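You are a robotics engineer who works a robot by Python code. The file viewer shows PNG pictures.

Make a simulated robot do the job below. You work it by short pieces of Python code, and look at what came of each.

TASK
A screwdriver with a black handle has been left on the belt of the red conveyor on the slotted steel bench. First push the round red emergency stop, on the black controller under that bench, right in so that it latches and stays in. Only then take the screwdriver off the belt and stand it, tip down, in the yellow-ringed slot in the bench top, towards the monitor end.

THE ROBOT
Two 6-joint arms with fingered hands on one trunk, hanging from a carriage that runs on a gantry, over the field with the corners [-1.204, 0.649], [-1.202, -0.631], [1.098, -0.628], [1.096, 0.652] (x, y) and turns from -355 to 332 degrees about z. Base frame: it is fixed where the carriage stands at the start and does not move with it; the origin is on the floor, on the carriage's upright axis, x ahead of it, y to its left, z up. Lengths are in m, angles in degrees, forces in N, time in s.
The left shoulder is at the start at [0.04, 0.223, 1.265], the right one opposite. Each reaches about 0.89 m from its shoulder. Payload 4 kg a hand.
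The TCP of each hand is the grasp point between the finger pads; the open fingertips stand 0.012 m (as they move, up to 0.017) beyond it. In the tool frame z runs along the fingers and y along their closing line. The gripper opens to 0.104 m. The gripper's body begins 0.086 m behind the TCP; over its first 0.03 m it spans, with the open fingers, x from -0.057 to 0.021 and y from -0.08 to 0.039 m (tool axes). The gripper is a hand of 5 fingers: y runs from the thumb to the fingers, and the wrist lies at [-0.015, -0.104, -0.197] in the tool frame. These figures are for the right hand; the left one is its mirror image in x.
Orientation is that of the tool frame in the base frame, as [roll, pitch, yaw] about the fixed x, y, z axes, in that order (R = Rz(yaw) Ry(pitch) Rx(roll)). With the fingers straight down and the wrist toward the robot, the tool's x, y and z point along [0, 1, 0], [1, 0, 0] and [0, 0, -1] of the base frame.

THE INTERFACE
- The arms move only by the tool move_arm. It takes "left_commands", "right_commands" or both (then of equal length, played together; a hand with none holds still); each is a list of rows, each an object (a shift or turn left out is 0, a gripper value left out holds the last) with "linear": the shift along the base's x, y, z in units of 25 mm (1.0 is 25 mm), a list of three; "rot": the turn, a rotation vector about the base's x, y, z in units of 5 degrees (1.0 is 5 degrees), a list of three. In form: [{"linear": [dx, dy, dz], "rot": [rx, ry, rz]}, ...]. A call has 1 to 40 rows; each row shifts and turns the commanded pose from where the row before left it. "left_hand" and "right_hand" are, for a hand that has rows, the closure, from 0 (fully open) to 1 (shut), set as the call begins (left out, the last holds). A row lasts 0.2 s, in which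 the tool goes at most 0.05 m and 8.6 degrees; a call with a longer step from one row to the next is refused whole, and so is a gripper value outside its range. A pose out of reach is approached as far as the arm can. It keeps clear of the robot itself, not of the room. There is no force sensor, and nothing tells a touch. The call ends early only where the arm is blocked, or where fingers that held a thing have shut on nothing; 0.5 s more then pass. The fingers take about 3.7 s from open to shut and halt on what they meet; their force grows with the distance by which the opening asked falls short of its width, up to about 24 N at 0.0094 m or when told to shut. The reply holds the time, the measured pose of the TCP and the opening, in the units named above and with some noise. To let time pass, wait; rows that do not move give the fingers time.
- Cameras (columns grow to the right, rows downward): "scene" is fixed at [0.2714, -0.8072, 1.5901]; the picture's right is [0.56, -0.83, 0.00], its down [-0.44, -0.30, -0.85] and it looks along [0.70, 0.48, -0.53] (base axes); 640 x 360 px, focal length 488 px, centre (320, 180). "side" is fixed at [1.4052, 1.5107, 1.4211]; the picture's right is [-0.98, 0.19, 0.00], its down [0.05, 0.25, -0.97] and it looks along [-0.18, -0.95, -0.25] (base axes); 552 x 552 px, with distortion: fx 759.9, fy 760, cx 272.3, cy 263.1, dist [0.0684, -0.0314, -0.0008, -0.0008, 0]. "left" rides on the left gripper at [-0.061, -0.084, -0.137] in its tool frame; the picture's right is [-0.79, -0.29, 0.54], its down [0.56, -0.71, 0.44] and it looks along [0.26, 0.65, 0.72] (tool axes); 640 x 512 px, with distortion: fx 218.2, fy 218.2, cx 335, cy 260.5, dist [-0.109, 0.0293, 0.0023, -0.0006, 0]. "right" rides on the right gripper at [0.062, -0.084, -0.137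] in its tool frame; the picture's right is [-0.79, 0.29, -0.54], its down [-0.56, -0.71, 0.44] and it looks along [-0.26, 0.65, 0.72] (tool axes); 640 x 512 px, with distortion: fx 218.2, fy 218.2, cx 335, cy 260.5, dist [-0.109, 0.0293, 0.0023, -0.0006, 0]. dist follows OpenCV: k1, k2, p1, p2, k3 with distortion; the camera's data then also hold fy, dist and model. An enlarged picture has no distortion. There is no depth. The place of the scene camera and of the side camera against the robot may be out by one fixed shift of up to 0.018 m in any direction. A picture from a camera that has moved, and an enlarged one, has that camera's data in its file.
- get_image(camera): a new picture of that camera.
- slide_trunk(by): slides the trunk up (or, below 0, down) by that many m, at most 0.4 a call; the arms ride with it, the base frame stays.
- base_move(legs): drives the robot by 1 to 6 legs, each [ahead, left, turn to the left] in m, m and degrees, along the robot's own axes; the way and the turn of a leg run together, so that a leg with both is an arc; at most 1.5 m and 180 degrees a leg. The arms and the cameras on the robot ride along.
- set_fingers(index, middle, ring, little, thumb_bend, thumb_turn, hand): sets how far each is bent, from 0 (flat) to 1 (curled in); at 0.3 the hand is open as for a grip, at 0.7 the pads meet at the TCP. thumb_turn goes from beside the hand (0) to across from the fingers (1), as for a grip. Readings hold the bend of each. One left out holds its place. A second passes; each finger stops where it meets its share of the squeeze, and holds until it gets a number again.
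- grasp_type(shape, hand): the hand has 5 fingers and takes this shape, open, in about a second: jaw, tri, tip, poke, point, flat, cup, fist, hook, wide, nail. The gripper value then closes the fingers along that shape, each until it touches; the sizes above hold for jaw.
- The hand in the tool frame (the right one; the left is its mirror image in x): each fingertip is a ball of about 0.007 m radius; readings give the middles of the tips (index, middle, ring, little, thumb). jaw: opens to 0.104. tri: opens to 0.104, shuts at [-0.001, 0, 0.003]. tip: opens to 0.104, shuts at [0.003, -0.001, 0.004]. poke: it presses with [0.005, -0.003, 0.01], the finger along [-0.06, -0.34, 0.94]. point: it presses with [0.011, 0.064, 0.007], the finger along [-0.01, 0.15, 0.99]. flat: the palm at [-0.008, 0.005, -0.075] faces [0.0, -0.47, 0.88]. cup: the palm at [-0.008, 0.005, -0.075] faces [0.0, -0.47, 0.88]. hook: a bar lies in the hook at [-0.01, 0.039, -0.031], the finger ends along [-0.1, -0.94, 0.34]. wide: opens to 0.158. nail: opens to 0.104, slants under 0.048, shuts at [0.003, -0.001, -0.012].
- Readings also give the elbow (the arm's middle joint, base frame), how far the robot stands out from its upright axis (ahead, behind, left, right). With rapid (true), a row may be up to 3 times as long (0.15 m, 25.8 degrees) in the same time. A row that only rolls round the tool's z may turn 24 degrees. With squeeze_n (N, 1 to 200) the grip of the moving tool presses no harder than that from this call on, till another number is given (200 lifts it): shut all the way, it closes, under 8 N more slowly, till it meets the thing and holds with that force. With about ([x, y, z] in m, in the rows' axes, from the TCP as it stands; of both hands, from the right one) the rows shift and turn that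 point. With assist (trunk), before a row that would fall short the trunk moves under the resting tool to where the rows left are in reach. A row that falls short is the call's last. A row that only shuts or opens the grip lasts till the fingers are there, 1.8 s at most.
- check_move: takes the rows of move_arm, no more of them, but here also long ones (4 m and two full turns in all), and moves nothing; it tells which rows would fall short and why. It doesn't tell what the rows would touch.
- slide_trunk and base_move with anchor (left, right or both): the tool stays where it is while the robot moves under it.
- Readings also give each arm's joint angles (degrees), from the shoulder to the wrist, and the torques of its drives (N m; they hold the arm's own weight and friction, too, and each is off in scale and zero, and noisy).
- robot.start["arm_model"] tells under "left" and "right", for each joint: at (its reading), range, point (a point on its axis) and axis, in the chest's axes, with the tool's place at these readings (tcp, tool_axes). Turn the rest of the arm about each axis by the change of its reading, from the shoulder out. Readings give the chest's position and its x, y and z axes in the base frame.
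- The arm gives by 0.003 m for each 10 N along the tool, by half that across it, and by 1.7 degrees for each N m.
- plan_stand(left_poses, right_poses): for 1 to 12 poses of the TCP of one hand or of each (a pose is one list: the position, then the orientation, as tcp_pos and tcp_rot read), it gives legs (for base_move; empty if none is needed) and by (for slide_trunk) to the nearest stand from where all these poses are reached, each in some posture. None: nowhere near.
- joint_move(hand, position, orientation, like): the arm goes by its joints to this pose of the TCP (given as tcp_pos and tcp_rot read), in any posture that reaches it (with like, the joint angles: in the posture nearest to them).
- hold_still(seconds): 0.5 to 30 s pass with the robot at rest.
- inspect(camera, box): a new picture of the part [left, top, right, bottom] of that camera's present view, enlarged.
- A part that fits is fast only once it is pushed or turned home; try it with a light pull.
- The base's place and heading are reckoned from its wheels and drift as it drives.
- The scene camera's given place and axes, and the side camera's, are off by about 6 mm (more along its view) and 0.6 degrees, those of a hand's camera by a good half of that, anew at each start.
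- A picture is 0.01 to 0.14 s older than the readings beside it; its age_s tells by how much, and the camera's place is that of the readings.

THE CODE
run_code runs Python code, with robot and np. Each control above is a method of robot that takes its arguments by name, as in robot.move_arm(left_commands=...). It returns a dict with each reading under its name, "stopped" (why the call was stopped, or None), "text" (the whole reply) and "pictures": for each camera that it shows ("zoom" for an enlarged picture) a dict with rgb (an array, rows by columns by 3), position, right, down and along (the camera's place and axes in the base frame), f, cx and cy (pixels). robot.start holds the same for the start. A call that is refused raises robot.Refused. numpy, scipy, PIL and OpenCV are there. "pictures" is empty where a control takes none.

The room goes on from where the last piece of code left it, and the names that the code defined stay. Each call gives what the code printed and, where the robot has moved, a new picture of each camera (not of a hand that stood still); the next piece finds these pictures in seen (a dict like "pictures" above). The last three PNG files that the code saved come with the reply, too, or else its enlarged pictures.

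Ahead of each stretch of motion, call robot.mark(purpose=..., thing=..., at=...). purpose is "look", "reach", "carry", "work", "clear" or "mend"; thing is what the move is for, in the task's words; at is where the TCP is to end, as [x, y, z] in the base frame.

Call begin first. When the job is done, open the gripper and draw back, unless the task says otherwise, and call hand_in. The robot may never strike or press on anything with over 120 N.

Request:
begin()

```text
The code runs in /workdir/runs/start0.
t: 0.0
left_tcp_pos: [0.6024, 0.1606, 0.7076]
left_tcp_rot: [179.9, 0.0, 89.9]
left_gripper_width: 0.1038
left_shape: jaw
left_bend: [0.3, 0.3, 0.3, 0.3, 0.3, 0.98]
left_fingertips: [[-0.0102, 0.0576, 0.003], [0.01, 0.0593, 0.0037], [0.0308, 0.0584, -0.0001], [0.0557, 0.0545, -0.0177], [0.0005, -0.0587, 0.0019]]
left_joint angles: [21.0, -12.2, 0.0, 62.2, -16.2, -47.0, 7.8]
left_joint torques: [15.52, -3.12, 0.32, 7.52, -0.92, 1.1, 0.12]
left_elbow: [0.1885, 0.1478, 0.9627]
right_tcp_pos: [0.4709, -0.3106, 0.7096]
right_tcp_rot: [180.0, 0.1, 90.1]
right_gripper_width: 0.1036
right_shape: jaw
right_bend: [0.3, 0.3, 0.3, 0.3, 0.3, 0.98]
right_fingertips: [[0.0107, 0.0575, 0.0028], [-0.0101, 0.0588, 0.0042], [-0.0311, 0.0591, -0.0002], [-0.0543, 0.055, -0.0185], [-0.0006, -0.0584, 0.0016]]
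right_joint angles: [-2.5, 6.7, 0.0, 94.9, 6.3, -55.4, 0.7]
right_joint torques: [8.0, 3.05, -0.2, 7.31, -0.89, 0.8, 0.09]
right_elbow: [0.0576, -0.264, 0.927]
trunk travel left (down, up): [-0.438, 0.362]
robot x, y, heading: [0.0015, -0.0003, 0.1]
stands out: [0.678, 0.094, 0.289, 0.374]
chest position: [-0.0004, 0.0001, 1.266]
chest axes: [[1.0, 0.0, 0.0], [0.0, 1.0, 0.0], [0.0, 0.0, 1.0]]
at 0 s; pictures: scene, right, left, side
```

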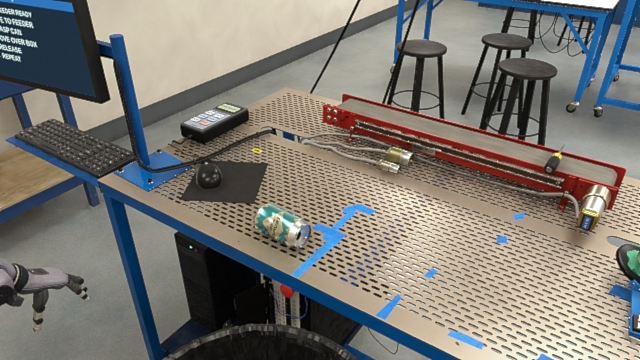

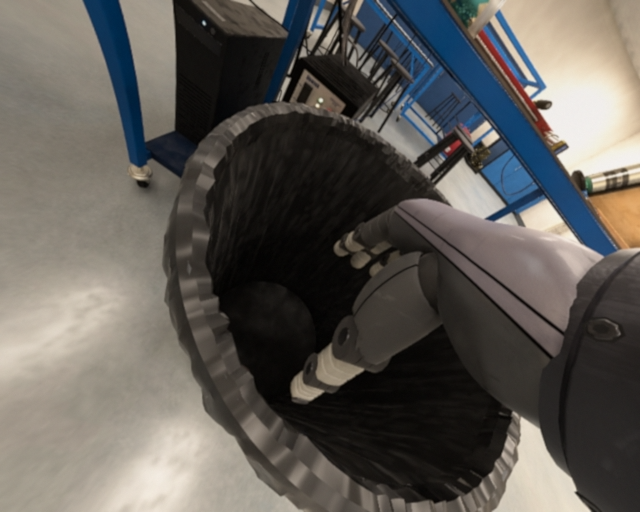

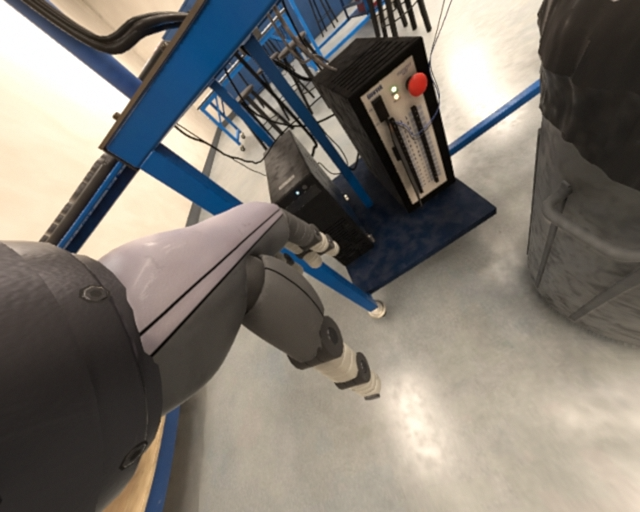

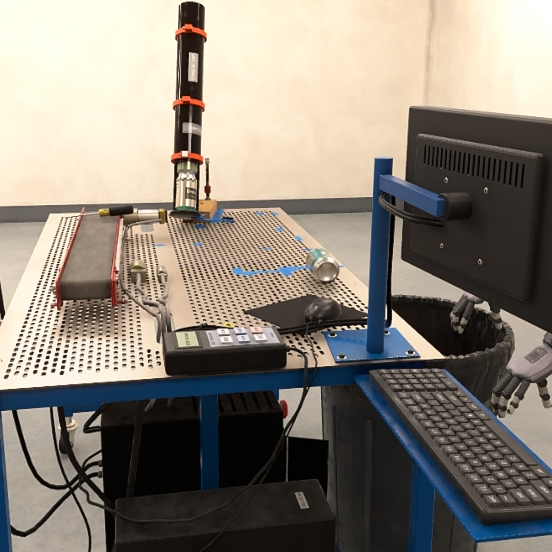

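```python
import json
print(robot.start.keys())
print(robot.start['arm_model'])
for k,v in robot.start['pictures'].items():
    print(k,{a:b for a,b in v.items() if a!='rgb'})
r=robot.inspect(camera='scene',box=[500,120,620,200])
r=robot.inspect(camera='scene',box=[210,120,310,180])
r=robot.inspect(camera='side',box=[60,170,180,260])
```

```text
dict_keys(['stopped', 'text', 't', 'left_tcp_pos', 'left_tcp_rot', 'left_gripper_width', 'left_shape', 'left_bend', 'left_fingertips', 'left_joint angles', 'left_joint torques', 'left_elbow', 'right_tcp_pos', 'right_tcp_rot', 'right_gripper_width', 'right_shape', 'right_bend', 'right_fingertips', 'right_joint angles', 'right_joint torques', 'right_elbow', 'trunk travel left (down, up)', 'robot x, y, heading', 'stands out', 'chest position', 'chest axes', 'pictures', 'arm_model'])
{'left': {'at': [20.98, -12.23, 0.0, 62.23, -16.17, -47.02, 7.76], 'range': [[-66.0, 170.0], [-23.0, 147.0], [0.0, 0.0], [2.0, 144.0], [-164.0, 164.0], [-115.0, 115.0], [-172.0, 172.0]], 'point': [[0.04, 0.1524, 0.0], [0.04, 0.223, 0.0], [0.0761, 0.2011, -0.0942], [0.1887, 0.1501, -0.3032], [0.2826, 0.1346, -0.3434], [0.4971, 0.1759, -0.361], [0.5302, 0.1759, -0.4049]], 'axis': [[0.0, -1.0, 0.0], [0.9337, 0.0, 0.358], [0.0, 0.0, 0.0], [-0.0759, -0.9773, 0.1978], [-0.9892, 0.0987, 0.1083], [-0.1078, -0.9908, -0.0813], [-0.6018, -0.0001, 0.7987]], 'slides': [False, False, False, False, False, False, False], 'tcp': [0.6016, 0.1609, -0.5583], 'tool_axes': [[-0.0001, 1.0, 0.0], [1.0, 0.0001, -0.0001], [-0.0001, 0.0, -1.0]]}, 'right': {'at': [-2.54, 6.69, 0.0, 94.95, 6.27, -55.37, 0.7], 'range': [[-66.0, 170.0], [-23.0, 147.0], [0.0, 0.0], [2.0, 144.0], [-164.0, 164.0], [-115.0, 115.0], [-172.0, 172.0]], 'point': [[0.04, -0.1523, 0.0], [0.04, -0.223, 0.0], [0.0354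, -0.235, -0.1024], [0.0551, -0.2631, -0.3428], [0.1551, -0.2656, -0.3687], [0.3655, -0.3261, -0.3596], [0.3986, -0.3261, -0.4035]], 'axis': [[0.0, -1.0, 0.0], [-0.999, 0.0, 0.0444], [0.0, 0.0, 0.0], [0.0052, -0.9932, 0.1164], [0.9991, 0.01, 0.0414], [0.0097, -0.9999, 0.0074], [0.6018, 0.0, -0.7986]], 'slides': [False, False, False, False, False, False, False], 'tcp': [0.47, -0.3111, -0.5568], 'tool_axes': [[0.0, 1.0, -0.0001], [1.0, 0.0, 0.0], [0.0, -0.0001, -1.0]]}}
scene {'position': array([ 0.2714, -0.8072,  1.5901]), 'right': array([ 0.5614, -0.8276,  0.    ]), 'down': array([-0.4358, -0.2956, -0.8501]), 'along': array([ 0.7035,  0.4772, -0.5266]), 'f': 487.8, 'cx': 320.0, 'cy': 180.0, 'age_s': 0.052}
right {'position': array([ 0.3858, -0.2489,  0.8437]), 'right': array([ 0.2877, -0.7879,  0.5444]), 'down': array([-0.7065, -0.5584, -0.4348]), 'along': array([ 0.6467, -0.2596, -0.7172]), 'f': 218.2, 'cx': 335.0, 'cy': 260.5, 'fy': 218.2, 'dist': array([-0.109 ,  0.0293,  0.0023, -0.0006,  0.    ]), 'model': 'radial', 'age_s': 0.033}
left {'position': array([0.5178, 0.0996, 0.8445]), 'right': array([-0.2886, -0.789 , -0.5425]), 'down': array([-0.7047,  0.5586, -0.4375]), 'along': array([ 0.6481,  0.2561, -0.7172]), 'f': 218.2, 'cx': 335.0, 'cy': 260.5, 'fy': 218.2, 'dist': array([-0.109 ,  0.0293,  0.0023, -0.0006,  0.    ]), 'model': 'radial', 'age_s': 0.028}
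side {'position': array([1.4052, 1.5107, 1.4211]), 'right': array([-0.9816,  0.1911,  0.    ]), 'down': array([ 0.0485,  0.2491, -0.9673]), 'along': array([-0.1848, -0.9494, -0.2538]), 'f': 759.9, 'cx': 272.3, 'cy': 263.1, 'fy': 760.0, 'dist': array([ 0.0684, -0.0314, -0.0008, -0.0008,  0.    ]), 'model': 'radial', 'age_s': 0.04}
at 0 s; pictures: 002_zoom.png, 003_zoom.png, 004_zoom.png
```

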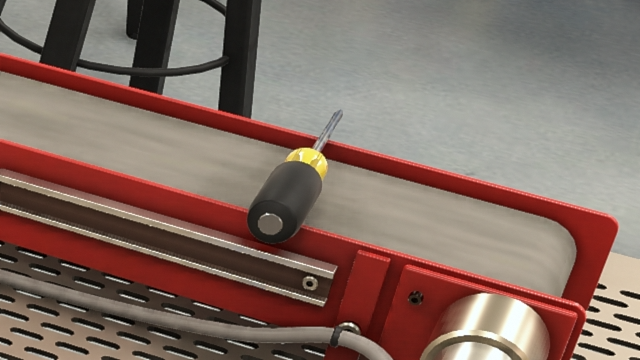

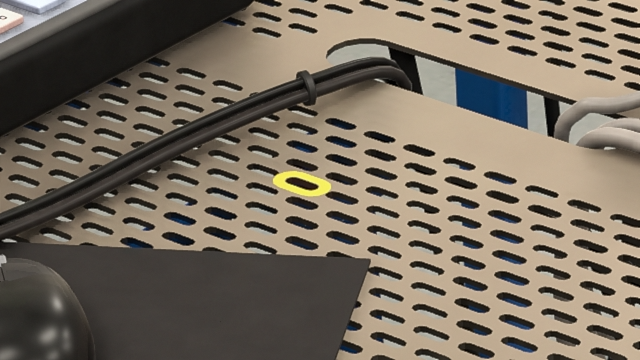

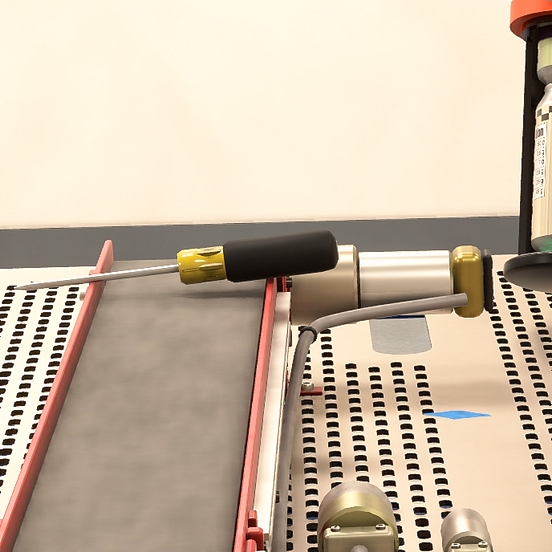

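```python
import cv2
from scipy.spatial.transform import Rotation as Rot
np.set_printoptions(precision=4,suppress=True,linewidth=150)
P0=robot.start['pictures']
def ray(p,u,v):
    K=np.array([[p['f'],0,p['cx']],[0,p.get('fy',p['f']),p['cy']],[0,0,1]],float)
    d=p.get('dist')
    if d is not None:
        x,y=cv2.undistortPointsIter(np.array([[[u,v]]],float),K,np.array(d,float),None,None,(3,100,1e-10))[0,0]
    else:
        x=(u-p['cx'])/p['f'];y=(v-p['cy'])/p.get('fy',p['f'])
    r=np.array(p['right'])*x+np.array(p['down'])*y+np.array(p['along'])
    return np.array(p['position'],float),r/np.linalg.norm(r)
def tri(*rs):
    A=np.zeros((3,3));b=np.zeros(3)
    for o,d in rs:
        M=np.eye(3)-np.outer(d,d);A+=M;b+=M@o
    x=np.linalg.solve(A,b)
    return x,[round(float(np.linalg.norm(np.cross(x-o,d))),4) for o,d in rs]
def proj(p,X):
    X=np.atleast_2d(X)-np.array(p['position'])
    c=np.stack([X@p['right'],X@p['down'],X@p['along']],1)
    K=np.array([[p['f'],0,p['cx']],[0,p.get('fy',p['f']),p['cy']],[0,0,1]],float)
    d=p.get('dist'); d=np.zeros(5) if d is None else np.array(d,float)
    return cv2.projectPoints(c,np.zeros(3),np.zeros(3),K,d)[0][:,0]
def onz(p,u,v,z):
    o,d=ray(p,u,v);return o+d*(z-o[2])/d[2]
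def zoom(c,box):
    return robot.inspect(camera=c,box=box)['pictures']['zoom']
zs=zoom('scene',[250,260,330,330])
zd=zoom('side',[240,370,340,470])
zl=zoom('left',[360,30,470,140])
for z in (zs,zd,zl): print({a:b for a,b in z.items() if a!='rgb'},z['rgb'].shape)
```

```text
{'position': array([ 0.2714, -0.8072,  1.5901]), 'right': array([ 0.5614, -0.8276,  0.    ]), 'down': array([-0.4358, -0.2956, -0.8501]), 'along': array([ 0.7035,  0.4772, -0.5266]), 'f': 2508.5, 'cx': 474.3, 'cy': -411.4, 'age_s': 0.052} (360, 640, 3)
{'position': array([1.4052, 1.5107, 1.4211]), 'right': array([-0.9816,  0.1911,  0.    ]), 'down': array([ 0.0485,  0.2491, -0.9673]), 'along': array([-0.1848, -0.9494, -0.2538]), 'f': 4197.8, 'cx': 178.2, 'cy': -588.1, 'age_s': 0.04} (552, 552, 3)
{'position': array([0.5178, 0.0996, 0.8445]), 'right': array([-0.2886, -0.789 , -0.5425]), 'down': array([-0.7047,  0.5586, -0.4375]), 'along': array([ 0.6481,  0.2561, -0.7172]), 'f': 833.2, 'cx': -19.1, 'cy': 990.1, 'age_s': 0.028} (512, 640, 3)
at 0 s; pictures: 005_zoom.png, 006_zoom.png, 007_zoom.png
```

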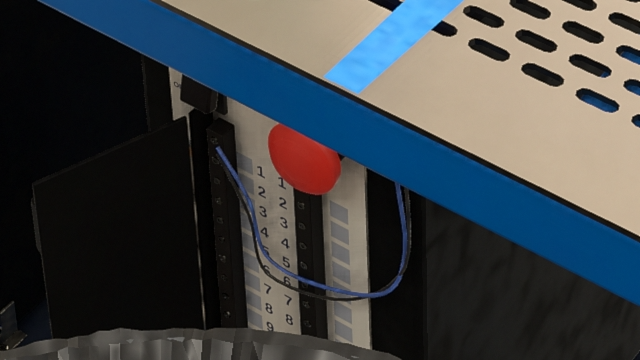

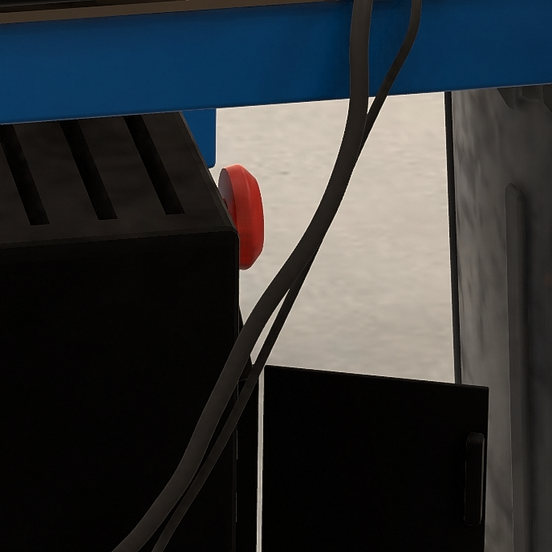

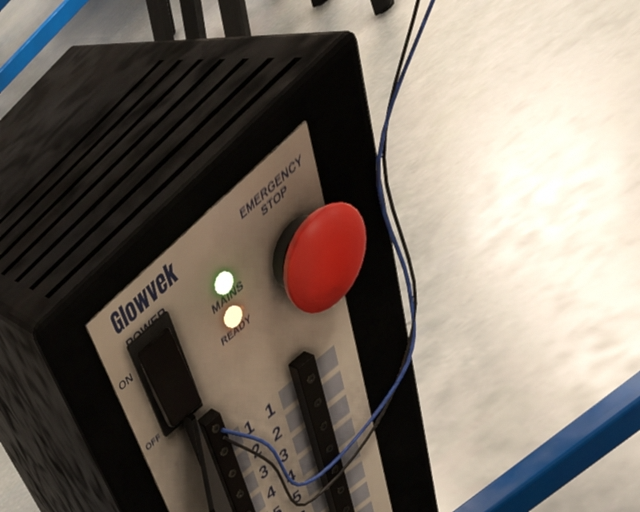

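```python
print('button',tri(ray(zs,303,160),ray(zd,260,217),ray(zl,328,257)))
print('button s+l',tri(ray(zs,303,160),ray(zl,328,257)))
print('button d+l',tri(ray(zd,260,217),ray(zl,328,257)))
print('door top near', tri(ray(zs,34,184),ray(zd,489,387)))
print('door top hinge', tri(ray(zs,187,117),ray(zd,265,366)))
S=P0['scene'];D=P0['side']
z1=zoom('scene',[500,120,620,200]); z2=zoom('side',[60,170,180,260])
print('tip',tri(ray(z1,340,110),ray(z2,16,288)))
print('butt',tri(ray(z1,270,224),ray(z2,336,250)))
print('collar',tri(ray(z1,316,152),ray(z2,178,268)))
print('pole top',tri(ray(S,116,36),ray(D,383,159)))
z3=zoom('side',[130,270,330,390])
z4=zoom('scene',[80,120,300,260])
z5=zoom('right',[270,30,400,140])
```

```text
button (array([ 1.0454, -0.1629,  0.5963]), [0.006, 0.0064, 0.0087])
button s+l (array([ 1.0548, -0.1614,  0.5873]), [0.004, 0.004])
button d+l (array([ 1.0411, -0.16  ,  0.5964]), [0.0067, 0.0067])
door top near (array([ 0.9701, -0.0384,  0.5761]), [0.0004, 0.0004])
door top hinge (array([ 1.0586, -0.0747,  0.576 ]), [0.0005, 0.0005])
tip (array([ 1.5796, -0.6993,  0.9935]), [0.0012, 0.0012])
butt (array([ 1.3846, -0.699 ,  1.0107]), [0.0008, 0.0008])
collar (array([ 1.4832, -0.701 ,  1.0056]), [0.0027, 0.0027])
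pole top (array([0.9723, 0.2654, 1.2642]), [0.0028, 0.0028])
at 0 s; pictures: 010_zoom.png, 011_zoom.png, 012_zoom.png
```

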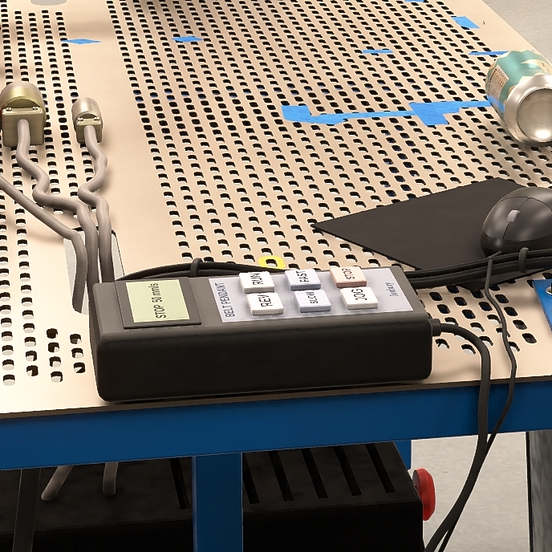

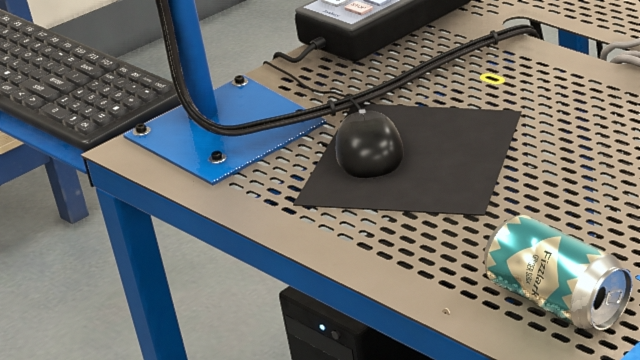

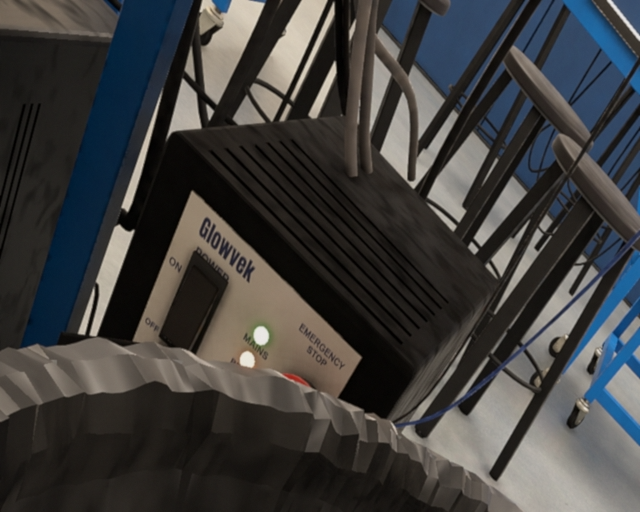

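```python
print('mains',tri(ray(zl,224,282),ray(z5,262,335)))
print('panel TL',tri(ray(zl,87,325),ray(z5,192,191)))
print('panel TR',tri(ray(zl,305,121),ray(z5,361,358)))
print('pad corner',tri(ray(z3,312,225),ray(z4,521,111)))
print('pad corner2',tri(ray(z3,500,177),ray(z4,484,214)))
print('ring',tri(ray(z3,271,264),ray(z4,492,78)))
print('bench corner',tri(ray(D,446,357),ray(z4,83,154)))
print('bolt',tri(ray(D,410,352),ray(z4,141,129)))
zt=0.88
for uv in [(97,180),(295,277),(380,318),(470,359)]:
    print('edge',onz(S,*uv,zt))
za=zoom('side',[300,260,552,512])
zb=zoom('scene',[130,240,410,360])
zc=zoom('left',[280,0,640,288])
```

```text
mains (array([ 1.0724, -0.1145,  0.6038]), [0.0004, 0.0004])
panel TL (array([ 1.0733, -0.0378,  0.6373]), [0.0003, 0.0003])
panel TR (array([ 1.0747, -0.178 ,  0.6366]), [0.001, 0.001])
pad corner (array([ 1.1717, -0.0197,  0.909 ]), [0.0014, 0.0014])
pad corner2 (array([ 0.9985, -0.1158,  0.9086]), [0.0014, 0.0014])
ring (array([1.2145, 0.0584, 0.9071]), [0.0015, 0.0015])
bench corner (array([0.8514, 0.3024, 0.9067]), [0.0016, 0.0016])
bolt (array([0.9119, 0.2843, 0.9135]), [0.0004, 0.0004])
edge [0.874  0.3465 0.88  ]
edge [ 0.8717 -0.3368  0.88  ]
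edge [ 0.8724 -0.5371  0.88  ]
edge [ 0.8779 -0.7105  0.88  ]
at 0 s; pictures: 013_zoom.png, 014_zoom.png, 015_zoom.png
```

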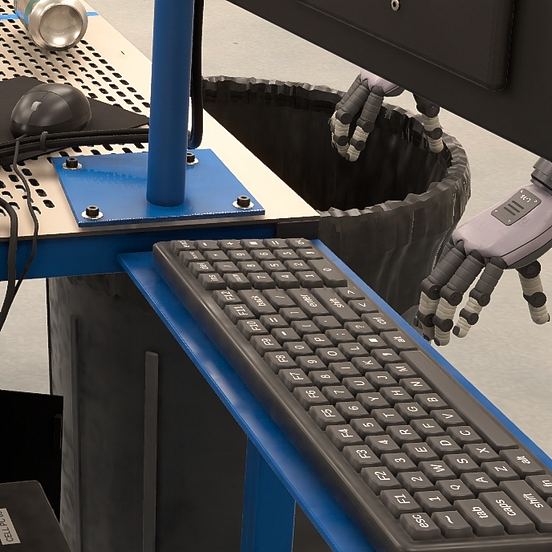

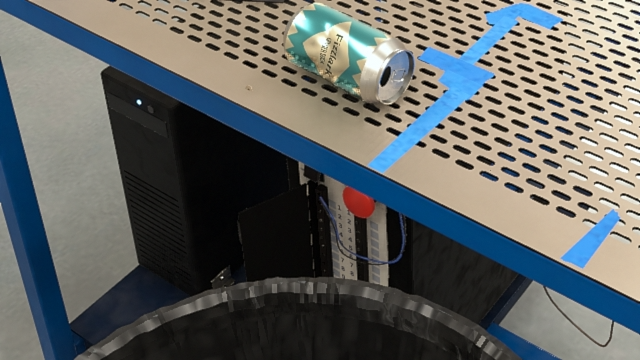

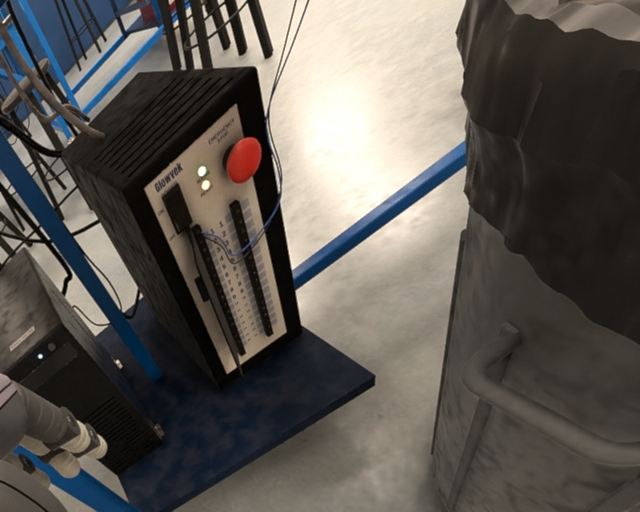

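```python
from scipy.optimize import least_squares
Rr=P0['right'];L=P0['left']
obs=[(Rr,[(165,250),(175,190),(205,138),(250,107),(300,104),(360,125),(420,170),(180,330),(215,430),(270,492),(519,440)]),
     (zb,[(100,343),(180,302),(290,278),(380,285),(470,318)]),
     (za,[(220,78),(320,88),(440,135),(470,175)])]
def res(q):
    out=[]
    for p,uvs in obs:
        for uv in uvs:
            X=onz(p,*uv,q[2]);out.append(np.hypot(X[0]-q[0],X[1]-q[1])-q[3])
    return out
s=least_squares(res,[0.6,-0.4,0.7,0.28]);print(s.x,np.round(s.fun,3))
zt=0.907
for uv in [(97,180),(295,277),(380,318),(470,359)]:
    print('edge',onz(S,*uv,zt))
def onx(p,u,v,x):
    o,d=ray(p,u,v);return o+d*(x-o[0])/d[0]
def ony(p,u,v,y):
    o,d=ray(p,u,v);return o+d*(y-o[1])/d[1]
print('frame lower',onx(zb,300,162,0.853),onx(zb,560,288,0.853),onx(zb,100,62,0.853))
print('leg',onx(S,107,200,0.853),onx(S,116,205,0.853),onx(S,150,355,0.853))
print('tray',onz(S,7,139,0.89),onz(S,95,180,0.89),onz(D,465,540,0.89),onz(D,354,376,0.89))
print('monitor corner',tri(ray(S,108,101),ray(D,402,257)))
print('monitor', onz(S,0,78,1.14), onz(D,551,329,1.14))
print('tube', onz(D,190,222,0.93))
print('button from left on x',[onx(zl,328,257,x) for x in (1.045,1.05,1.055)])
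print('btn edges',onx(zl,345,202,1.052),onx(zl,308,313,1.052))
print('ctrl corners',onx(zl,355,33,1.074),onx(zl,35,335,1.074))
print('can',tri(ray(S,283,226),ray(D,322,265)))
# check of fixed cameras against the fingertips
def tips(r,h):
    R=Rot.from_euler('xyz',r[h+'_tcp_rot'],degrees=True).as_matrix()
    return np.array(r[h+'_tcp_pos'])+np.array(r[h+'_fingertips'])@R.T
ze=zoom('scene',[0,250,110,340])
from PIL import Image,ImageDraw
def overlay(p,pts,name,r=3):
    im=Image.fromarray(np.array(p['rgb']).astype(np.uint8));d=ImageDraw.Draw(im)
    for u,v in proj(p,np.array(pts)):
        d.ellipse([u-r,v-r,u+r,v+r],outline=(0,255,0))
    im.save(name)
overlay(ze,tips(robot.start,'left'),'a.png')
overlay(za,np.vstack([tips(robot.start,'left'),tips(robot.start,'right')]),'b.png')
```

```text
[ 0.6245 -0.4175  0.6972  0.2832] [ 0.004  0.004  0.002  0.003 -0.    -0.008 -0.016  0.002  0.005  0.002 -0.022  0.003  0.004  0.004  0.002  0.001  0.022  0.013 -0.017 -0.009]
edge [0.8511 0.3026 0.907 ]
edge [ 0.8489 -0.3547  0.907 ]
edge [ 0.8496 -0.5474  0.907 ]
edge [ 0.8548 -0.7141  0.907 ]
frame lower [ 0.853  -0.2594  0.8644] [ 0.853  -0.5376  0.8698] [0.853  0.0167 0.8637]
leg [0.853  0.284  0.8488] [0.853  0.2458 0.8472] [0.853  0.2841 0.2142]
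tray [0.8558 0.7819 0.89  ] [0.8624 0.3347 0.89  ] [1.0406 0.7953 0.89  ] [1.0269 0.3182 0.89  ]
monitor corner (array([0.9429, 0.3104, 1.099 ]), [0.0018, 0.0018])
monitor [0.8215 0.5888 1.14  ] [0.9567 0.7949 1.14  ]
tube [ 1.2072 -0.8856  0.93  ]
button from left on x [array([ 1.045 , -0.1595,  0.5881]), array([ 1.05  , -0.1619,  0.5857]), array([ 1.055 , -0.1644,  0.5832])]
btn edges [ 1.052  -0.1777  0.6016] [ 1.052  -0.1452  0.5673]
ctrl corners [ 1.074  -0.2103  0.6526] [ 1.074  -0.0105  0.6525]
can (array([ 0.9362, -0.2569,  0.938 ]), [0.001, 0.001])
at 0 s; pictures: a.png, b.png
```

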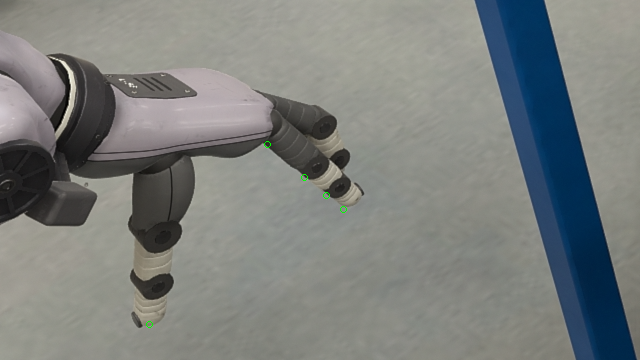

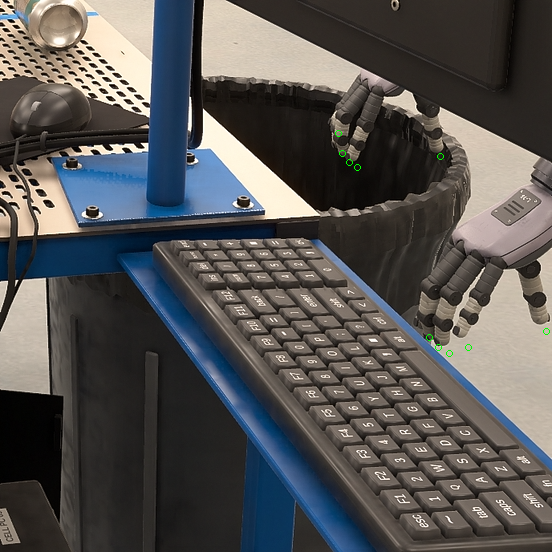

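```python
zf=zoom('right',[500,80,640,260])
zg=zoom('scene',[237,139,277,163])
zh=zoom('side',[150,140,250,240])
print('tube',tri(ray(Rr,590,183),ray(D,187,205)))
# offset of fixed cameras from fingertips
tl=tips(robot.start,'left');tr=tips(robot.start,'right')
print(tl);print(tr)
print('thumb L',tri(ray(ze,148,315),ray(za,541,315)))
print('index L',tri(ray(ze,351,196),ray(za,461,331)))
```

```text
tube (array([ 1.2149, -0.9296,  0.9641]), [0.0135, 0.0135])
[[0.66   0.1503 0.7047]
 [0.6617 0.1705 0.704 ]
 [0.6609 0.1913 0.7078]
 [0.657  0.2162 0.7254]
 [0.5437 0.1612 0.7056]]
[[ 0.5284 -0.2998  0.7068]
 [ 0.5297 -0.3206  0.7054]
 [ 0.5301 -0.3416  0.7099]
 [ 0.526  -0.3648  0.7282]
 [ 0.4125 -0.3113  0.708 ]]
thumb L (array([0.5442, 0.1531, 0.7189]), [0.0017, 0.0017])
index L (array([0.6509, 0.1565, 0.7138]), [0.0171, 0.0171])
at 0 s; pictures: 017_zoom.png, 018_zoom.png, 019_zoom.png
```

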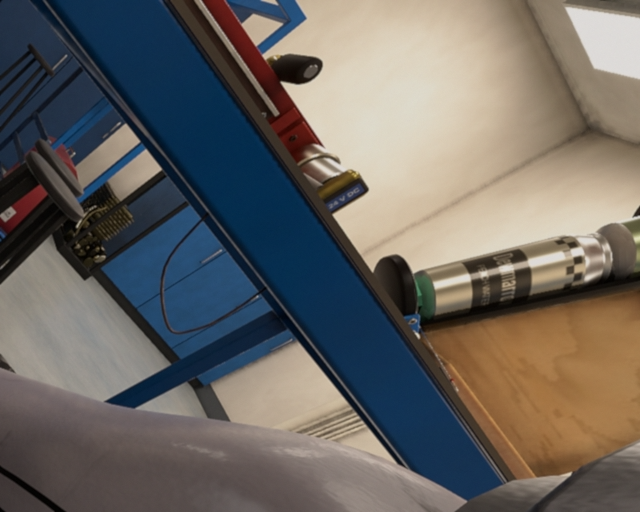

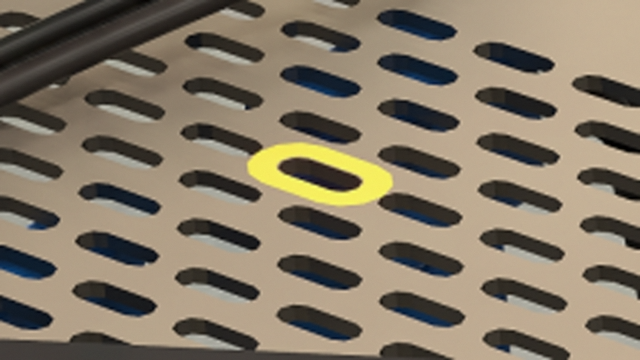

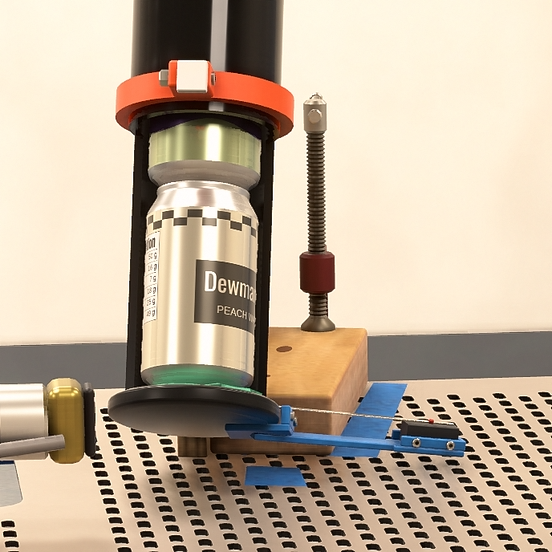

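```python
print([onz(zg,*uv,0.907) for uv in [(320,174),(279,165),(362,183),(328,162),(313,186)]])
AM=robot.start['arm_model']
def fk(h,q):
    m=AM[h];R=np.eye(3);t=np.zeros(3);pts=[]
    for i in range(7):
        p=np.array(m['point'][i]);a=np.array(m['axis'][i],float)
        pts.append(R@p+t)
        if np.linalg.norm(a)>0:
            Ri=Rot.from_rotvec(a/np.linalg.norm(a)*np.radians(q[i]-m['at'][i])).as_matrix()
            t=R@(p-Ri@p)+t;R=R@Ri
    return R@np.array(m['tcp'])+t,R@np.array(m['tool_axes']).T,np.array(pts)
idx=[0,1,3,4,5,6]
def Rz(d): return Rot.from_euler('z',d,degrees=True).as_matrix()
def Ry(d): return Rot.from_euler('y',d,degrees=True).as_matrix()
def Rx(d): return Rot.from_euler('x',d,degrees=True).as_matrix()
def ik(h,p,R,stand,q0):
    c=np.array([stand[0],stand[1],stand[3]]);C=Rz(stand[2])
    pl=C.T@(np.array(p)-c);Rl=C.T@R
    rg=np.array(AM[h]['range'])[idx]
    def f(x):
        q=np.zeros(7);q[idx]=x;a,b,_=fk(h,q)
        return np.r_[(a-pl)*10,Rot.from_matrix(b@Rl.T).as_rotvec()]
    s=least_squares(f,np.clip(np.array(q0,float)[idx],rg[:,0]+.01,rg[:,1]-.01),bounds=(rg[:,0],rg[:,1]),x_scale=50)
    q=np.zeros(7);q[idx]=s.x
    return q,float(np.linalg.norm(s.fun)),fk(h,q)[2]@C.T+c
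def RofE(e): return Rot.from_euler('xyz',e,degrees=True).as_matrix()
def EofR(R): return Rot.from_matrix(R).as_euler('xyz',degrees=True)
R0=RofE([180,0,90])
Rpd=np.array([[0,1,0],[0,0,1],[1,0,0]],float).T  # palm down, z ahead
tipL=np.array([-0.005,-0.003,0.01]);camL=np.array([-0.061,-0.084,-0.137])
B=np.array([1.05,-0.162,0.586])
for roll in (100,120,135,150):
  Rb=Rx(roll)@Rpd@Rx(-10)
  print('roll',roll,'finger',Rb@[0.06,-0.34,0.94],'cam',B+Rb@(camL-tipL))
  for st in [(0.35,0,0,1.12),(0.3,-0.1,0,1.1),(0.3,0,-30,1.12),(0.35,0,-30,1.15),(0.25,-0.05,-30,1.08)]:
    q=robot.start['left_joint angles']
    from scipy.spatial.transform import Slerp
    sl=Slerp([0,1],Rot.from_matrix([R0,Rb]))
    for s in np.linspace(0,1,8):
        stt=np.array([0,0,0,1.266])*(1-s)+np.array(st)*s
        q,e,pts=ik('left',np.array([0.602,0.161,0.708])*(1-s)+s*(B-Rb@tipL),sl(s).as_matrix(),stt,q)
    print(st,np.round(q),round(e,3),'el',pts[3],'wr',pts[5])
```

```text
[array([1.2159, 0.0578, 0.907 ]), array([1.2142, 0.0669, 0.907 ]), array([1.2177, 0.0485, 0.907 ]), array([1.2206, 0.0597, 0.907 ]), array([1.2113, 0.0557, 0.907 ])]
roll 100 finger [0.9848 0.1586 0.0889] cam [ 0.9193 -0.0486  0.5491]
(0.35, 0, 0, 1.12) [ 42. -23.   0.   3. -69.  24. -58.] 0.575 el [0.6245 0.0885 0.9048] wr [ 0.8508 -0.0109  0.7163]
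(0.3, -0.1, 0, 1.1) [ 45. -19.   0.   2. -55.  24. -66.] 0.47 el [0.5929 0.0129 0.892 ] wr [ 0.8307 -0.0518  0.7014]
(0.3, 0, -30, 1.12) [  34.    1.    0.   25. -164.  -13.   66.] 0.424 el [0.6361 0.069  0.8509] wr [ 0.8307 -0.1084  0.6783]
(0.35, 0, -30, 1.15) [  27.   -1.    0.   29. -164.  -16.   64.] 0.404 el [0.6515 0.075  0.8574] wr [ 0.8336 -0.1064  0.6756]
(0.25, -0.05, -30, 1.08) [ 43.   4.   0.   4. -31.  37. -72.] 0.068 el [0.6279 0.0138 0.8482] wr [ 0.8591 -0.0358  0.6425]
roll 120 finger [0.9848 0.1186 0.1378] cam [ 0.9193 -0.0428  0.5902]
(0.35, 0, 0, 1.12) [ 43. -23.   0.   3. -88.  17. -53.] 0.506 el [0.6269 0.0885 0.9075] wr [ 0.8559 -0.0289  0.7338]
(0.3, -0.1, 0, 1.1) [ 46. -19.   0.   2. -67.  16. -70.] 0.382 el [0.5952 0.0119 0.8954] wr [ 0.8367 -0.0644  0.7149]
(0.3, 0, -30, 1.12) [  34.    2.    0.   28. -164.   -0.   48.] 0.262 el [0.639  0.0729 0.8514] wr [ 0.8445 -0.1064  0.6941]
(0.35, 0, -30, 1.15) [  26.   -0.    0.   35. -164.   -2.   47.] 0.238 el [0.65   0.0825 0.8543] wr [ 0.8471 -0.1022  0.6925]
(0.25, -0.05, -30, 1.08) [ 36.   4.   0.  22. -54.  19. -61.] 0.0 el [0.6027 0.0318 0.8186] wr [ 0.8635 -0.0542  0.6713]
roll 135 finger [0.9848 0.0789 0.1638] cam [ 0.9193 -0.0479  0.6209]
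(0.35, 0, 0, 1.12) [  43.  -23.    0.    4. -112.   10.  -38.] 0.48 el [0.629  0.0885 0.9099] wr [ 0.8521 -0.0529  0.7459]
(0.3, -0.1, 0, 1.1) [ 46. -19.   0.   2. -81.  10. -67.] 0.349 el [0.5968 0.0123 0.8971] wr [ 0.839  -0.0773  0.7247]
(0.3, 0, -30, 1.12) [ 35.  -5.   0.  22. -45.   2. -85.] 0.0 el [0.6216 0.037  0.8553] wr [ 0.8635 -0.08    0.6963]
(0.35, 0, -30, 1.15) [  26.   -9.    0.   35.  -23.   -3. -110.] 0.003 el [0.6215 0.0399 0.8569] wr [ 0.8639 -0.0794  0.6966]
(0.25, -0.05, -30, 1.08) [  33.   -0.    0.   45.   18.  -20. -145.] 0.0 el [0.5814 0.0149 0.8092] wr [ 0.8635 -0.08    0.6963]
roll 150 finger [0.9848 0.0338 0.1786] cam [ 0.9193 -0.0609  0.6492]
(0.35, 0, 0, 1.12) [  44.  -22.    0.    9. -164.    9.    4.] 0.48 el [0.6342 0.0935 0.9127] wr [ 0.8406 -0.0779  0.7479]
(0.3, -0.1, 0, 1.1) [  47.  -23.    0.    2.  -52.   -1. -107.] 0.356 el [ 0.5935 -0.0115  0.9076] wr [ 0.8331 -0.0964  0.7272]
(0.3, 0, -30, 1.12) [ 38.  -7.   0.  19. -54. -10. -87.] 0.0 el [0.6276 0.0215 0.8681] wr [ 0.8635 -0.1113  0.7137]
(0.35, 0, -30, 1.15) [ 28.  -9.   0.  28. -61. -11. -82.] 0.0 el [0.6332 0.033  0.8655] wr [ 0.8635 -0.1113  0.7137]
(0.25, -0.05, -30, 1.08) [  37.   -3.    0.   36.  -11.  -23. -129.] 0.0 el [ 0.5866 -0.007   0.8228] wr [ 0.8635 -0.1113  0.7137]
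at 0 s; pictures: none, as the robot has not moved
```

```python
def dbox(P,lo,hi):
    lo=np.array(lo);hi=np.array(hi);q=np.abs(P-(lo+hi)/2)-(hi-lo)/2
    return np.linalg.norm(np.maximum(q,0),axis=1)+np.minimum(q.max(1),0)
def dcyl(P,c,r,z0,z1):
    a=np.hypot(P[:,0]-c[0],P[:,1]-c[1])-r;b=np.abs(P[:,2]-(z0+z1)/2)-(z1-z0)/2
    return np.hypot(np.maximum(a,0),np.maximum(b,0))+np.minimum(np.maximum(a,b),0)
def dseg(P,a,b,r):
    a=np.array(a);b=np.array(b);t=np.clip((P-a)@(b-a)/((b-a)@(b-a)),0,1)
    return np.linalg.norm(P-a-t[:,None]*(b-a),axis=1)-r
def ddoor(P):
    a=dseg(P[:,:2],[1.065,-0.072],[0.968,-0.036],0.006);b=np.maximum(P[:,2]-0.567,0)
    return np.hypot(np.maximum(a,0),b)
OB={'bin':lambda P:dcyl(P,(0.6245,-0.4175),0.3,0,0.705),'binhandle':lambda P:dbox(P,(0.5,-0.2,0.45),(0.73,-0.09,0.62)),
'bench':lambda P:dbox(P,(0.85,-1.3,0.848),(1.66,0.31,0.895)),'leg':lambda P:dbox(P,(0.85,0.245,0),(0.895,0.3,0.85)),
'ctrl':lambda P:dbox(P,(1.074,-0.21,0.1),(1.5,-0.01,0.655)),'door':ddoor,'pc':lambda P:dbox(P,(0.97,0.08,0.1),(1.5,0.26,0.56)),
'tray':lambda P:dbox(P,(0.85,0.31,0.86),(1.05,0.8,0.92)),'pole':lambda P:dcyl(P,(0.965,0.265),0.035,0.9,1.26),
'monitor':lambda P:dbox(P,(0.72,0.3,1.07),(0.99,0.8,1.38)),'can':lambda P:dbox(P,(0.9,-0.32,0.89),(0.975,-0.18,0.965)),
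'mouse':lambda P:dbox(P,(0.97,0.02,0.89),(1.09,0.13,0.94)),'pendant':lambda P:dbox(P,(1.14,0.19,0.89),(1.4,0.3,0.95)),
'conv':lambda P:dbox(P,(1.4,-0.83,0.89),(1.55,0.03,0.985)),'motor':lambda P:dbox(P,(1.27,-0.82,0.89),(1.41,-0.75,0.985)),
'tube':lambda P:dseg(P,(1.21,-0.87,0.95),(1.17,-1.2,1.7),0.06)}
def spheres(h,p,R,pts,shape='jaw'):
    out=[]
    for s in np.linspace(0,1,6): out.append((*(pts[1]*(1-s)+pts[3]*s),0.06))
    for s in np.linspace(0,1,6): out.append((*(pts[4]*(1-s)+pts[5]*s),0.05))
    m=-1 if h=='left' else 1
    H=[(-0.015,-0.07,-0.155,0.042),(-0.015,-0.035,-0.115,0.04),(0.005,0.01,-0.08,0.025),(-0.04,0.01,-0.08,0.025),(0.062,-0.09,-0.145,0.028)]
    if shape=='poke': H+=[(-0.04,0.015,-0.04,0.025),(-0.04,-0.015,-0.05,0.02),(0.005,0.015,-0.04,0.02),(0,-0.035,-0.06,0.022),(0.005,0,0,0.009)]
    else:
        w=0.058 if shape=='jaw' else 0.022
        H+=[(0.011,w,0.003,0.008),(-0.03,w,0,0.008),(-0.052,w,-0.016,0.008),(0,-w,0.002,0.008),(0.011,0.03+w/2,-0.04,0.012),(-0.05,0.03+w/2,-0.045,0.012),(0,-0.03-w/2,-0.05,0.015)]
    for x,y,z,r in H: out.append((*(p+R@np.array([m*x,y,z])),r))
    return np.array(out)
def clear(Sx,skip=()):
    return {k:float((f(Sx[:,:3])-Sx[:,3]).min()) for k,f in OB.items() if k not in skip}
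def world(h,q,st):
    a,b,pts=fk(h,q);C=Rz(st[2]);c=np.array([st[0],st[1],st[3]])
    return C@a+c,C@b,pts@C.T+c
def worst(c,n=3): return [(k,round(v,3)) for k,v in sorted(c.items(),key=lambda t:t[1])[:n]]
qL0=np.array(robot.start['left_joint angles']);qR0=np.array(robot.start['right_joint angles'])
fdir=np.array([0.06,-0.34,0.94]);fdir/=np.linalg.norm(fdir)
rng=np.random.default_rng(0);sols=[]
for sgn in (-1,1):
  for trial in range(8):
    lo=np.array([-50,-13,28,-140,-95 if sgn<0 else 22,-150, -0.1,-0.4,-50,0.9]);hi=np.array([120,90,120,140,-22 if sgn<0 else 95,150, 0.5,0.4,20,1.266])
    def f(x):
        q=np.zeros(7);q[idx]=x[:6];p,R,pts=world('left',q,x[6:])
        c=clear(spheres('left',p,R,pts,'poke'),('ctrl',))
        return np.r_[(p+R@tipL-B)*100,(R@fdir-[1,0,0])*2.5,[max(0,0.05-v)*40 for v in c.values()],(x[:6]-qL0[idx])/400,x[6:8]*0.6,x[8]/200,(x[9]-1.266)*1.2]
    s=least_squares(f,lo+(hi-lo)*rng.uniform(.2,.8,10),bounds=(lo,hi),x_scale=hi-lo,max_nfev=80)
    x=s.x;q=np.zeros(7);q[idx]=x[:6];p,R,pts=world('left',q,x[6:])
    sols.append((s.cost,x))
    print(round(s.cost,3),np.round(x[:6]),x[6:],'fing',R@fdir,'y',R[:,1],worst(clear(spheres('left',p,R,pts,'poke'),('ctrl',))))
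```

```text
0.187 [ 25. -13.  40.  52. -39. 150.] [ 0.4533 -0.2834 12.602   1.1987] fing [0.9929 0.0075 0.1191] y [-0.2536 -0.6739 -0.6939] [('bench', 0.048), ('door', 0.049), ('bin', 0.049)]
0.105 [  20.   -4.   49.  -15.  -22. -109.] [  0.3719   0.0597 -43.395    1.1664] fing [0.9995 0.021  0.0217] y [-0.3111 -0.6045 -0.7334] [('bench', 0.05), ('door', 0.07), ('bin', 0.074)]
0.106 [  20.   -2.   55.   -9.  -32. -120.] [  0.3453   0.0076 -40.7206   1.149 ] fing [0.9997 0.017  0.0179] y [-0.3166 -0.5195 -0.7936] [('bench', 0.05), ('bin', 0.06), ('door', 0.081)]
0.442 [  29.    3.   69.   79.  -22. -150.] [  0.2525  -0.0497 -23.772    0.9499] fing [ 0.9678  0.2096 -0.1397] y [-0.1092 -0.9695  0.2195] [('door', 0.043), ('binhandle', 0.049), ('bin', 0.092)]
0.188 [ 31.  -9.  35.  57. -39. 150.] [ 0.4177 -0.3005  9.6586  1.185 ] fing [0.9927 0.0111 0.1201] y [-0.2505 -0.6752 -0.6938] [('bench', 0.048), ('door', 0.049), ('bin', 0.05)]
0.104 [  23.   -7.   46.  -21.  -22. -106.] [  0.3803   0.0801 -41.5794   1.157 ] fing [0.9995 0.0218 0.0231] y [-0.3095 -0.6002 -0.7375] [('bench', 0.05), ('door', 0.071), ('bin', 0.074)]
0.187 [ 26. -13.  39.  53. -39. 150.] [ 0.4476 -0.2846 12.6482  1.1953] fing [0.9928 0.0085 0.1194] y [-0.2528 -0.6742 -0.6939] [('bench', 0.048), ('door', 0.049), ('bin', 0.049)]
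0.187 [ 25. -13.  40.  52. -39. 150.] [ 0.4533 -0.2834 12.6019  1.1987] fing [0.9929 0.0075 0.1191] y [-0.2536 -0.6739 -0.6939] [('bench', 0.048), ('door', 0.049), ('bin', 0.049)]
0.386 [ 14.  16.  50. -19.  34. -44.] [  0.2721  -0.1024 -38.5633   1.0427] fing [ 0.9786  0.1726 -0.1123] y [-0.1514 -0.9628  0.2237] [('door', 0.037), ('binhandle', 0.048), ('bin', 0.089)]
0.731 [ 27.  23.  42. -51.  48.  -2.] [  0.2388  -0.2389 -24.1166   0.9549] fing [ 0.963   0.0639 -0.2619] y [-0.2066 -0.9278  0.3107] [('door', 0.032), ('binhandle', 0.041), ('bin', 0.061)]
0.362 [ 14.  -6.  62.  14.  57. -70.] [  0.4084   0.1226 -49.9536   0.9262] fing [ 0.9864  0.1354 -0.0929] y [-0.1944 -0.521   0.8311] [('door', 0.041), ('binhandle', 0.046), ('bin', 0.066)]
0.078 [ 22.   9.  28. -79.  22. -41.] [  0.3331  -0.1102 -30.7606   1.1896] fing [ 1.      0.0043 -0.0013] y [-0.3372 -0.7198 -0.6067] [('door', 0.05), ('bench', 0.053), ('bin', 0.088)]
0.477 [ -2.  23.  70. -13.  33. -44.] [  0.3216  -0.2069 -34.9086   1.0075] fing [ 0.9835  0.177  -0.0377] y [-0.1637 -0.9625  0.2164] [('door', 0.034), ('binhandle', 0.046), ('bin', 0.087)]
0.079 [ 22.  11.  28. -80.  24. -39.] [  0.3256  -0.1342 -29.8415   1.1852] fing [ 1.      0.0034 -0.0021] y [-0.3383 -0.7196 -0.6064] [('door', 0.05), ('bench', 0.054), ('bin', 0.087)]
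0.078 [ 22.   9.  28. -79.  22. -41.] [  0.3331  -0.1101 -30.7838   1.1897] fing [ 1.      0.0043 -0.0012] y [-0.3372 -0.7198 -0.6067] [('door', 0.05), ('bench', 0.053), ('bin', 0.088)]
0.604 [  7.  17.  63. -49.  43. -10.] [  0.3611  -0.2472 -19.4404   1.0068] fing [ 0.9748  0.0891 -0.2045] y [-0.2037 -0.9379  0.2807] [('door', 0.031), ('binhandle', 0.045), ('bin', 0.076)]
at 0 s; pictures: none, as the robot has not moved
```

```python
from scipy.interpolate import CubicSpline, PchipInterpolator
def path(p0,R0_,wps,R1,n,rs=(0,1)):
    P=np.vstack([p0]+list(wps));d=np.r_[0,np.cumsum(np.linalg.norm(np.diff(P,axis=0),axis=1)+1e-9)];d/=d[-1]
    cs=CubicSpline(d,P,bc_type='natural')
    t=np.linspace(0,1,n+1)[1:];s=0.35*t+0.65*(3*t**2-2*t**3)
    rv=Rot.from_matrix(R1@R0_.T).as_rotvec()
    out=[]
    for si in s:
        u=np.clip((si-rs[0])/(rs[1]-rs[0]),0,1)
        if rs!=(0,1): u=0.5*u+0.5*(3*u*u-2*u**3)
        out.append((cs(si),Rot.from_rotvec(rv*u).as_matrix()@R0_))
    return out
def rows(p0,R0_,pp):
    out=[];p,R=np.array(p0),R0_
    for a,b in pp:
        out.append({'linear':((a-p)/0.025).tolist(),'rot':(np.degrees(Rot.from_matrix(b@R.T).as_rotvec())/5).tolist()});p,R=a,b
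    return out
def sim(h,pp,st,q,shape='jaw',every=3,skip=()):
    for i,(p,R) in enumerate(pp):
        q,e,pts=ik(h,p,R,st,q)
        if i%every==0 or i==len(pp)-1: print(i,p,np.round(q[idx]),round(e,3),worst(clear(spheres(h,p,R,pts,shape),skip)))
    return q
def pose(r,h='left'): return np.array(r[h+'_tcp_pos']),RofE(r[h+'_tcp_rot'])
def leg(a,b):
    th=np.radians(b[2]-a[2]);d=(Rz(-a[2])@[b[0]-a[0],b[1]-a[1],0])[:2]
    if abs(th)<1e-6: return [float(d[0]),float(d[1]),0.]
    V=np.array([[np.sin(th),-(1-np.cos(th))],[1-np.cos(th),np.sin(th)]])/th
    v=np.linalg.solve(V,d);return [float(v[0]),float(v[1]),float(b[2]-a[2])]
def along(a,l,s):
    th=np.radians(l[2]*s)+1e-9;V=np.array([[np.sin(th),-(1-np.cos(th))],[1-np.cos(th),np.sin(th)]])/th
    d=Rz(a[2])[:2,:2]@V@(np.array(l[:2])*s);return [a[0]+d[0],a[1]+d[1],a[2]+l[2]*s]
st1=[0.31,0.0,-38,1.12]
l1=leg([0,0,0],st1);print(l1)
pL,RL=pose(robot.start);pR,RR=pose(robot.start,'right')
qR,e,_=ik('right',pR+[-0.02,0,0.22],RR,[0,0,0,1.266],qR0);print('right',np.round(qR),e)
q=qL0
for s in np.linspace(0,1,6):
    st=along([0,0,0],l1,s)+[1.266];q,e,pts=ik('left',pL,RL,st,q);print(np.round(st,2),np.round(q[idx]),round(e,3),pts[3])
a=world('right',qR,st1);print('right at',a[0],worst(clear(spheres('right',*a))))
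# press orientation: finger nearly along +x
def Rpress(roll,lean):
    return Rx(roll)@Rpd@Rx(-lean)@Ry(-3)
Rb=Rpress(140,17);print(Rb@fdir,Rb)
pre=B-Rb@tipL+[-0.07,0.01,0.005]
p1=pL+[0,0,st1[3]-1.266]
pp=path(p1,RL,[[0.82,0.0,0.615],pre],Rb,26,(0,0.92))
q2=sim('left',pp,st1,q,'poke',2)
q3=sim('left',path(pre,Rb,[B-Rb@tipL+[0.02,0,0]],Rb,4),st1,q2,'poke',1)
```

```text
[0.29855256730741986, 0.10279989294246604, -38.0]
right [  4.  14.   0. 130.  12. -96.   9.] 2.168795909513229e-13
[0.   0.   0.   1.27] [ 21. -12.  62. -16. -47.   8.] 0.0 [0.1892 0.1502 0.9631]
[ 0.06  0.02 -7.6   1.27] [  5. -10.  84. -16. -53.  11.] 0.0 [0.184  0.1659 0.9313]
[  0.12   0.02 -15.2    1.27] [ -9.  -7.  99. -17. -54.  17.] 0.0 [0.184  0.1946 0.9242]
[  0.19   0.02 -22.8    1.27] [-25.  -5. 110. -21. -51.  27.] 0.0 [0.1906 0.2321 0.9422]
[  0.25   0.02 -30.4    1.27] [-41.  -4. 116. -27. -44.  41.] 0.0 [0.2095 0.2691 0.9868]
[  0.31   0.   -38.     1.27] [-57.  -5. 117. -41. -34.  63.] 0.0 [0.2491 0.2953 1.052 ]
right at [ 0.4741 -0.5224  0.7836] [('bin', 0.068), ('binhandle', 0.294), ('bench', 0.311)]
[0.9987 0.0237 0.045 ] [[ 0.05   -0.2924  0.955 ]
 [-0.7748 -0.6147 -0.1476]
 [ 0.6302 -0.7326 -0.2573]]
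0 [0.609  0.1562 0.5638] [-56.  -5. 117. -41. -35.  60.] 0.0 [('binhandle', 0.176), ('bin', 0.195), ('leg', 0.206)]
2 [0.6283 0.1433 0.5703] [-52.  -6. 118. -39. -38.  52.] 0.0 [('binhandle', 0.164), ('bin', 0.18), ('leg', 0.19)]
4 [0.6548 0.1255 0.5789] [-48.  -7. 118. -39. -40.  40.] 0.0 [('binhandle', 0.149), ('bin', 0.161), ('leg', 0.172)]
6 [0.6867 0.1036 0.5888] [-42.  -9. 118. -40. -41.  24.] 0.0 [('binhandle', 0.133), ('bin', 0.142), ('leg', 0.162)]
8 [0.7225 0.0782 0.5988] [-36. -10. 116. -40. -40.   6.] 0.0 [('binhandle', 0.115), ('bin', 0.13), ('leg', 0.168)]
10 [0.7603 0.0497 0.6075] [-30. -10. 113. -38. -37. -16.] 0.0 [('binhandle', 0.083), ('bin', 0.112), ('bench', 0.157)]
12 [0.7984 0.0188 0.6133] [-24. -10. 110. -32. -35. -42.] 0.0 [('binhandle', 0.056), ('bin', 0.089), ('bench', 0.148)]
14 [ 0.8352 -0.0139  0.6153] [-18.  -8. 106. -23. -35. -68.] 0.0 [('binhandle', 0.04), ('bin', 0.074), ('door', 0.13)]
16 [ 0.8693 -0.0473  0.6135] [-12.  -7. 101. -14. -36. -91.] 0.0 [('binhandle', 0.045), ('bin', 0.056), ('door', 0.095)]
18 [ 0.9002 -0.0794  0.6094] [  -6.   -5.   95.   -8.  -38. -109.] 0.0 [('bin', 0.043), ('binhandle', 0.056), ('door', 0.074)]
20 [ 0.9269 -0.1084  0.6043] [   0.   -4.   89.   -4.  -38. -121.] 0.0 [('bin', 0.036), ('binhandle', 0.07), ('door', 0.073)]
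22 [ 0.9486 -0.1325  0.5995] [   5.   -4.   82.   -3.  -38. -126.] 0.0 [('bin', 0.033), ('bench', 0.076), ('binhandle', 0.08)]
24 [ 0.9645 -0.1502  0.5958] [  10.   -4.   76.   -3.  -36. -126.] 0.0 [('bin', 0.032), ('bench', 0.073), ('binhandle', 0.077)]
25 [ 0.9698 -0.1562  0.5945] [  11.   -4.   74.   -4.  -35. -125.] 0.0 [('bin', 0.032), ('bench', 0.073), ('binhandle', 0.077)]
0 [ 0.9868 -0.1581  0.5936] [  14.   -3.   70.   -2.  -34. -126.] 0.0 [('bin', 0.044), ('bench', 0.069), ('ctrl', 0.078)]
1 [ 1.0148 -0.1612  0.592 ] [  19.   -1.   63.    1.  -32. -127.] 0.0 [('ctrl', 0.05), ('bin', 0.057), ('bench', 0.068)]
2 [ 1.0428 -0.1644  0.5905] [  24.    0.   55.    3.  -30. -128.] 0.0 [('ctrl', 0.022), ('bench', 0.062), ('bin', 0.065)]
3 [ 1.0598 -0.1662  0.5895] [  28.    1.   49.    6.  -27. -130.] 0.0 [('ctrl', 0.005), ('bench', 0.055), ('door', 0.061)]
at 0 s; pictures: none, as the robot has not moved
```

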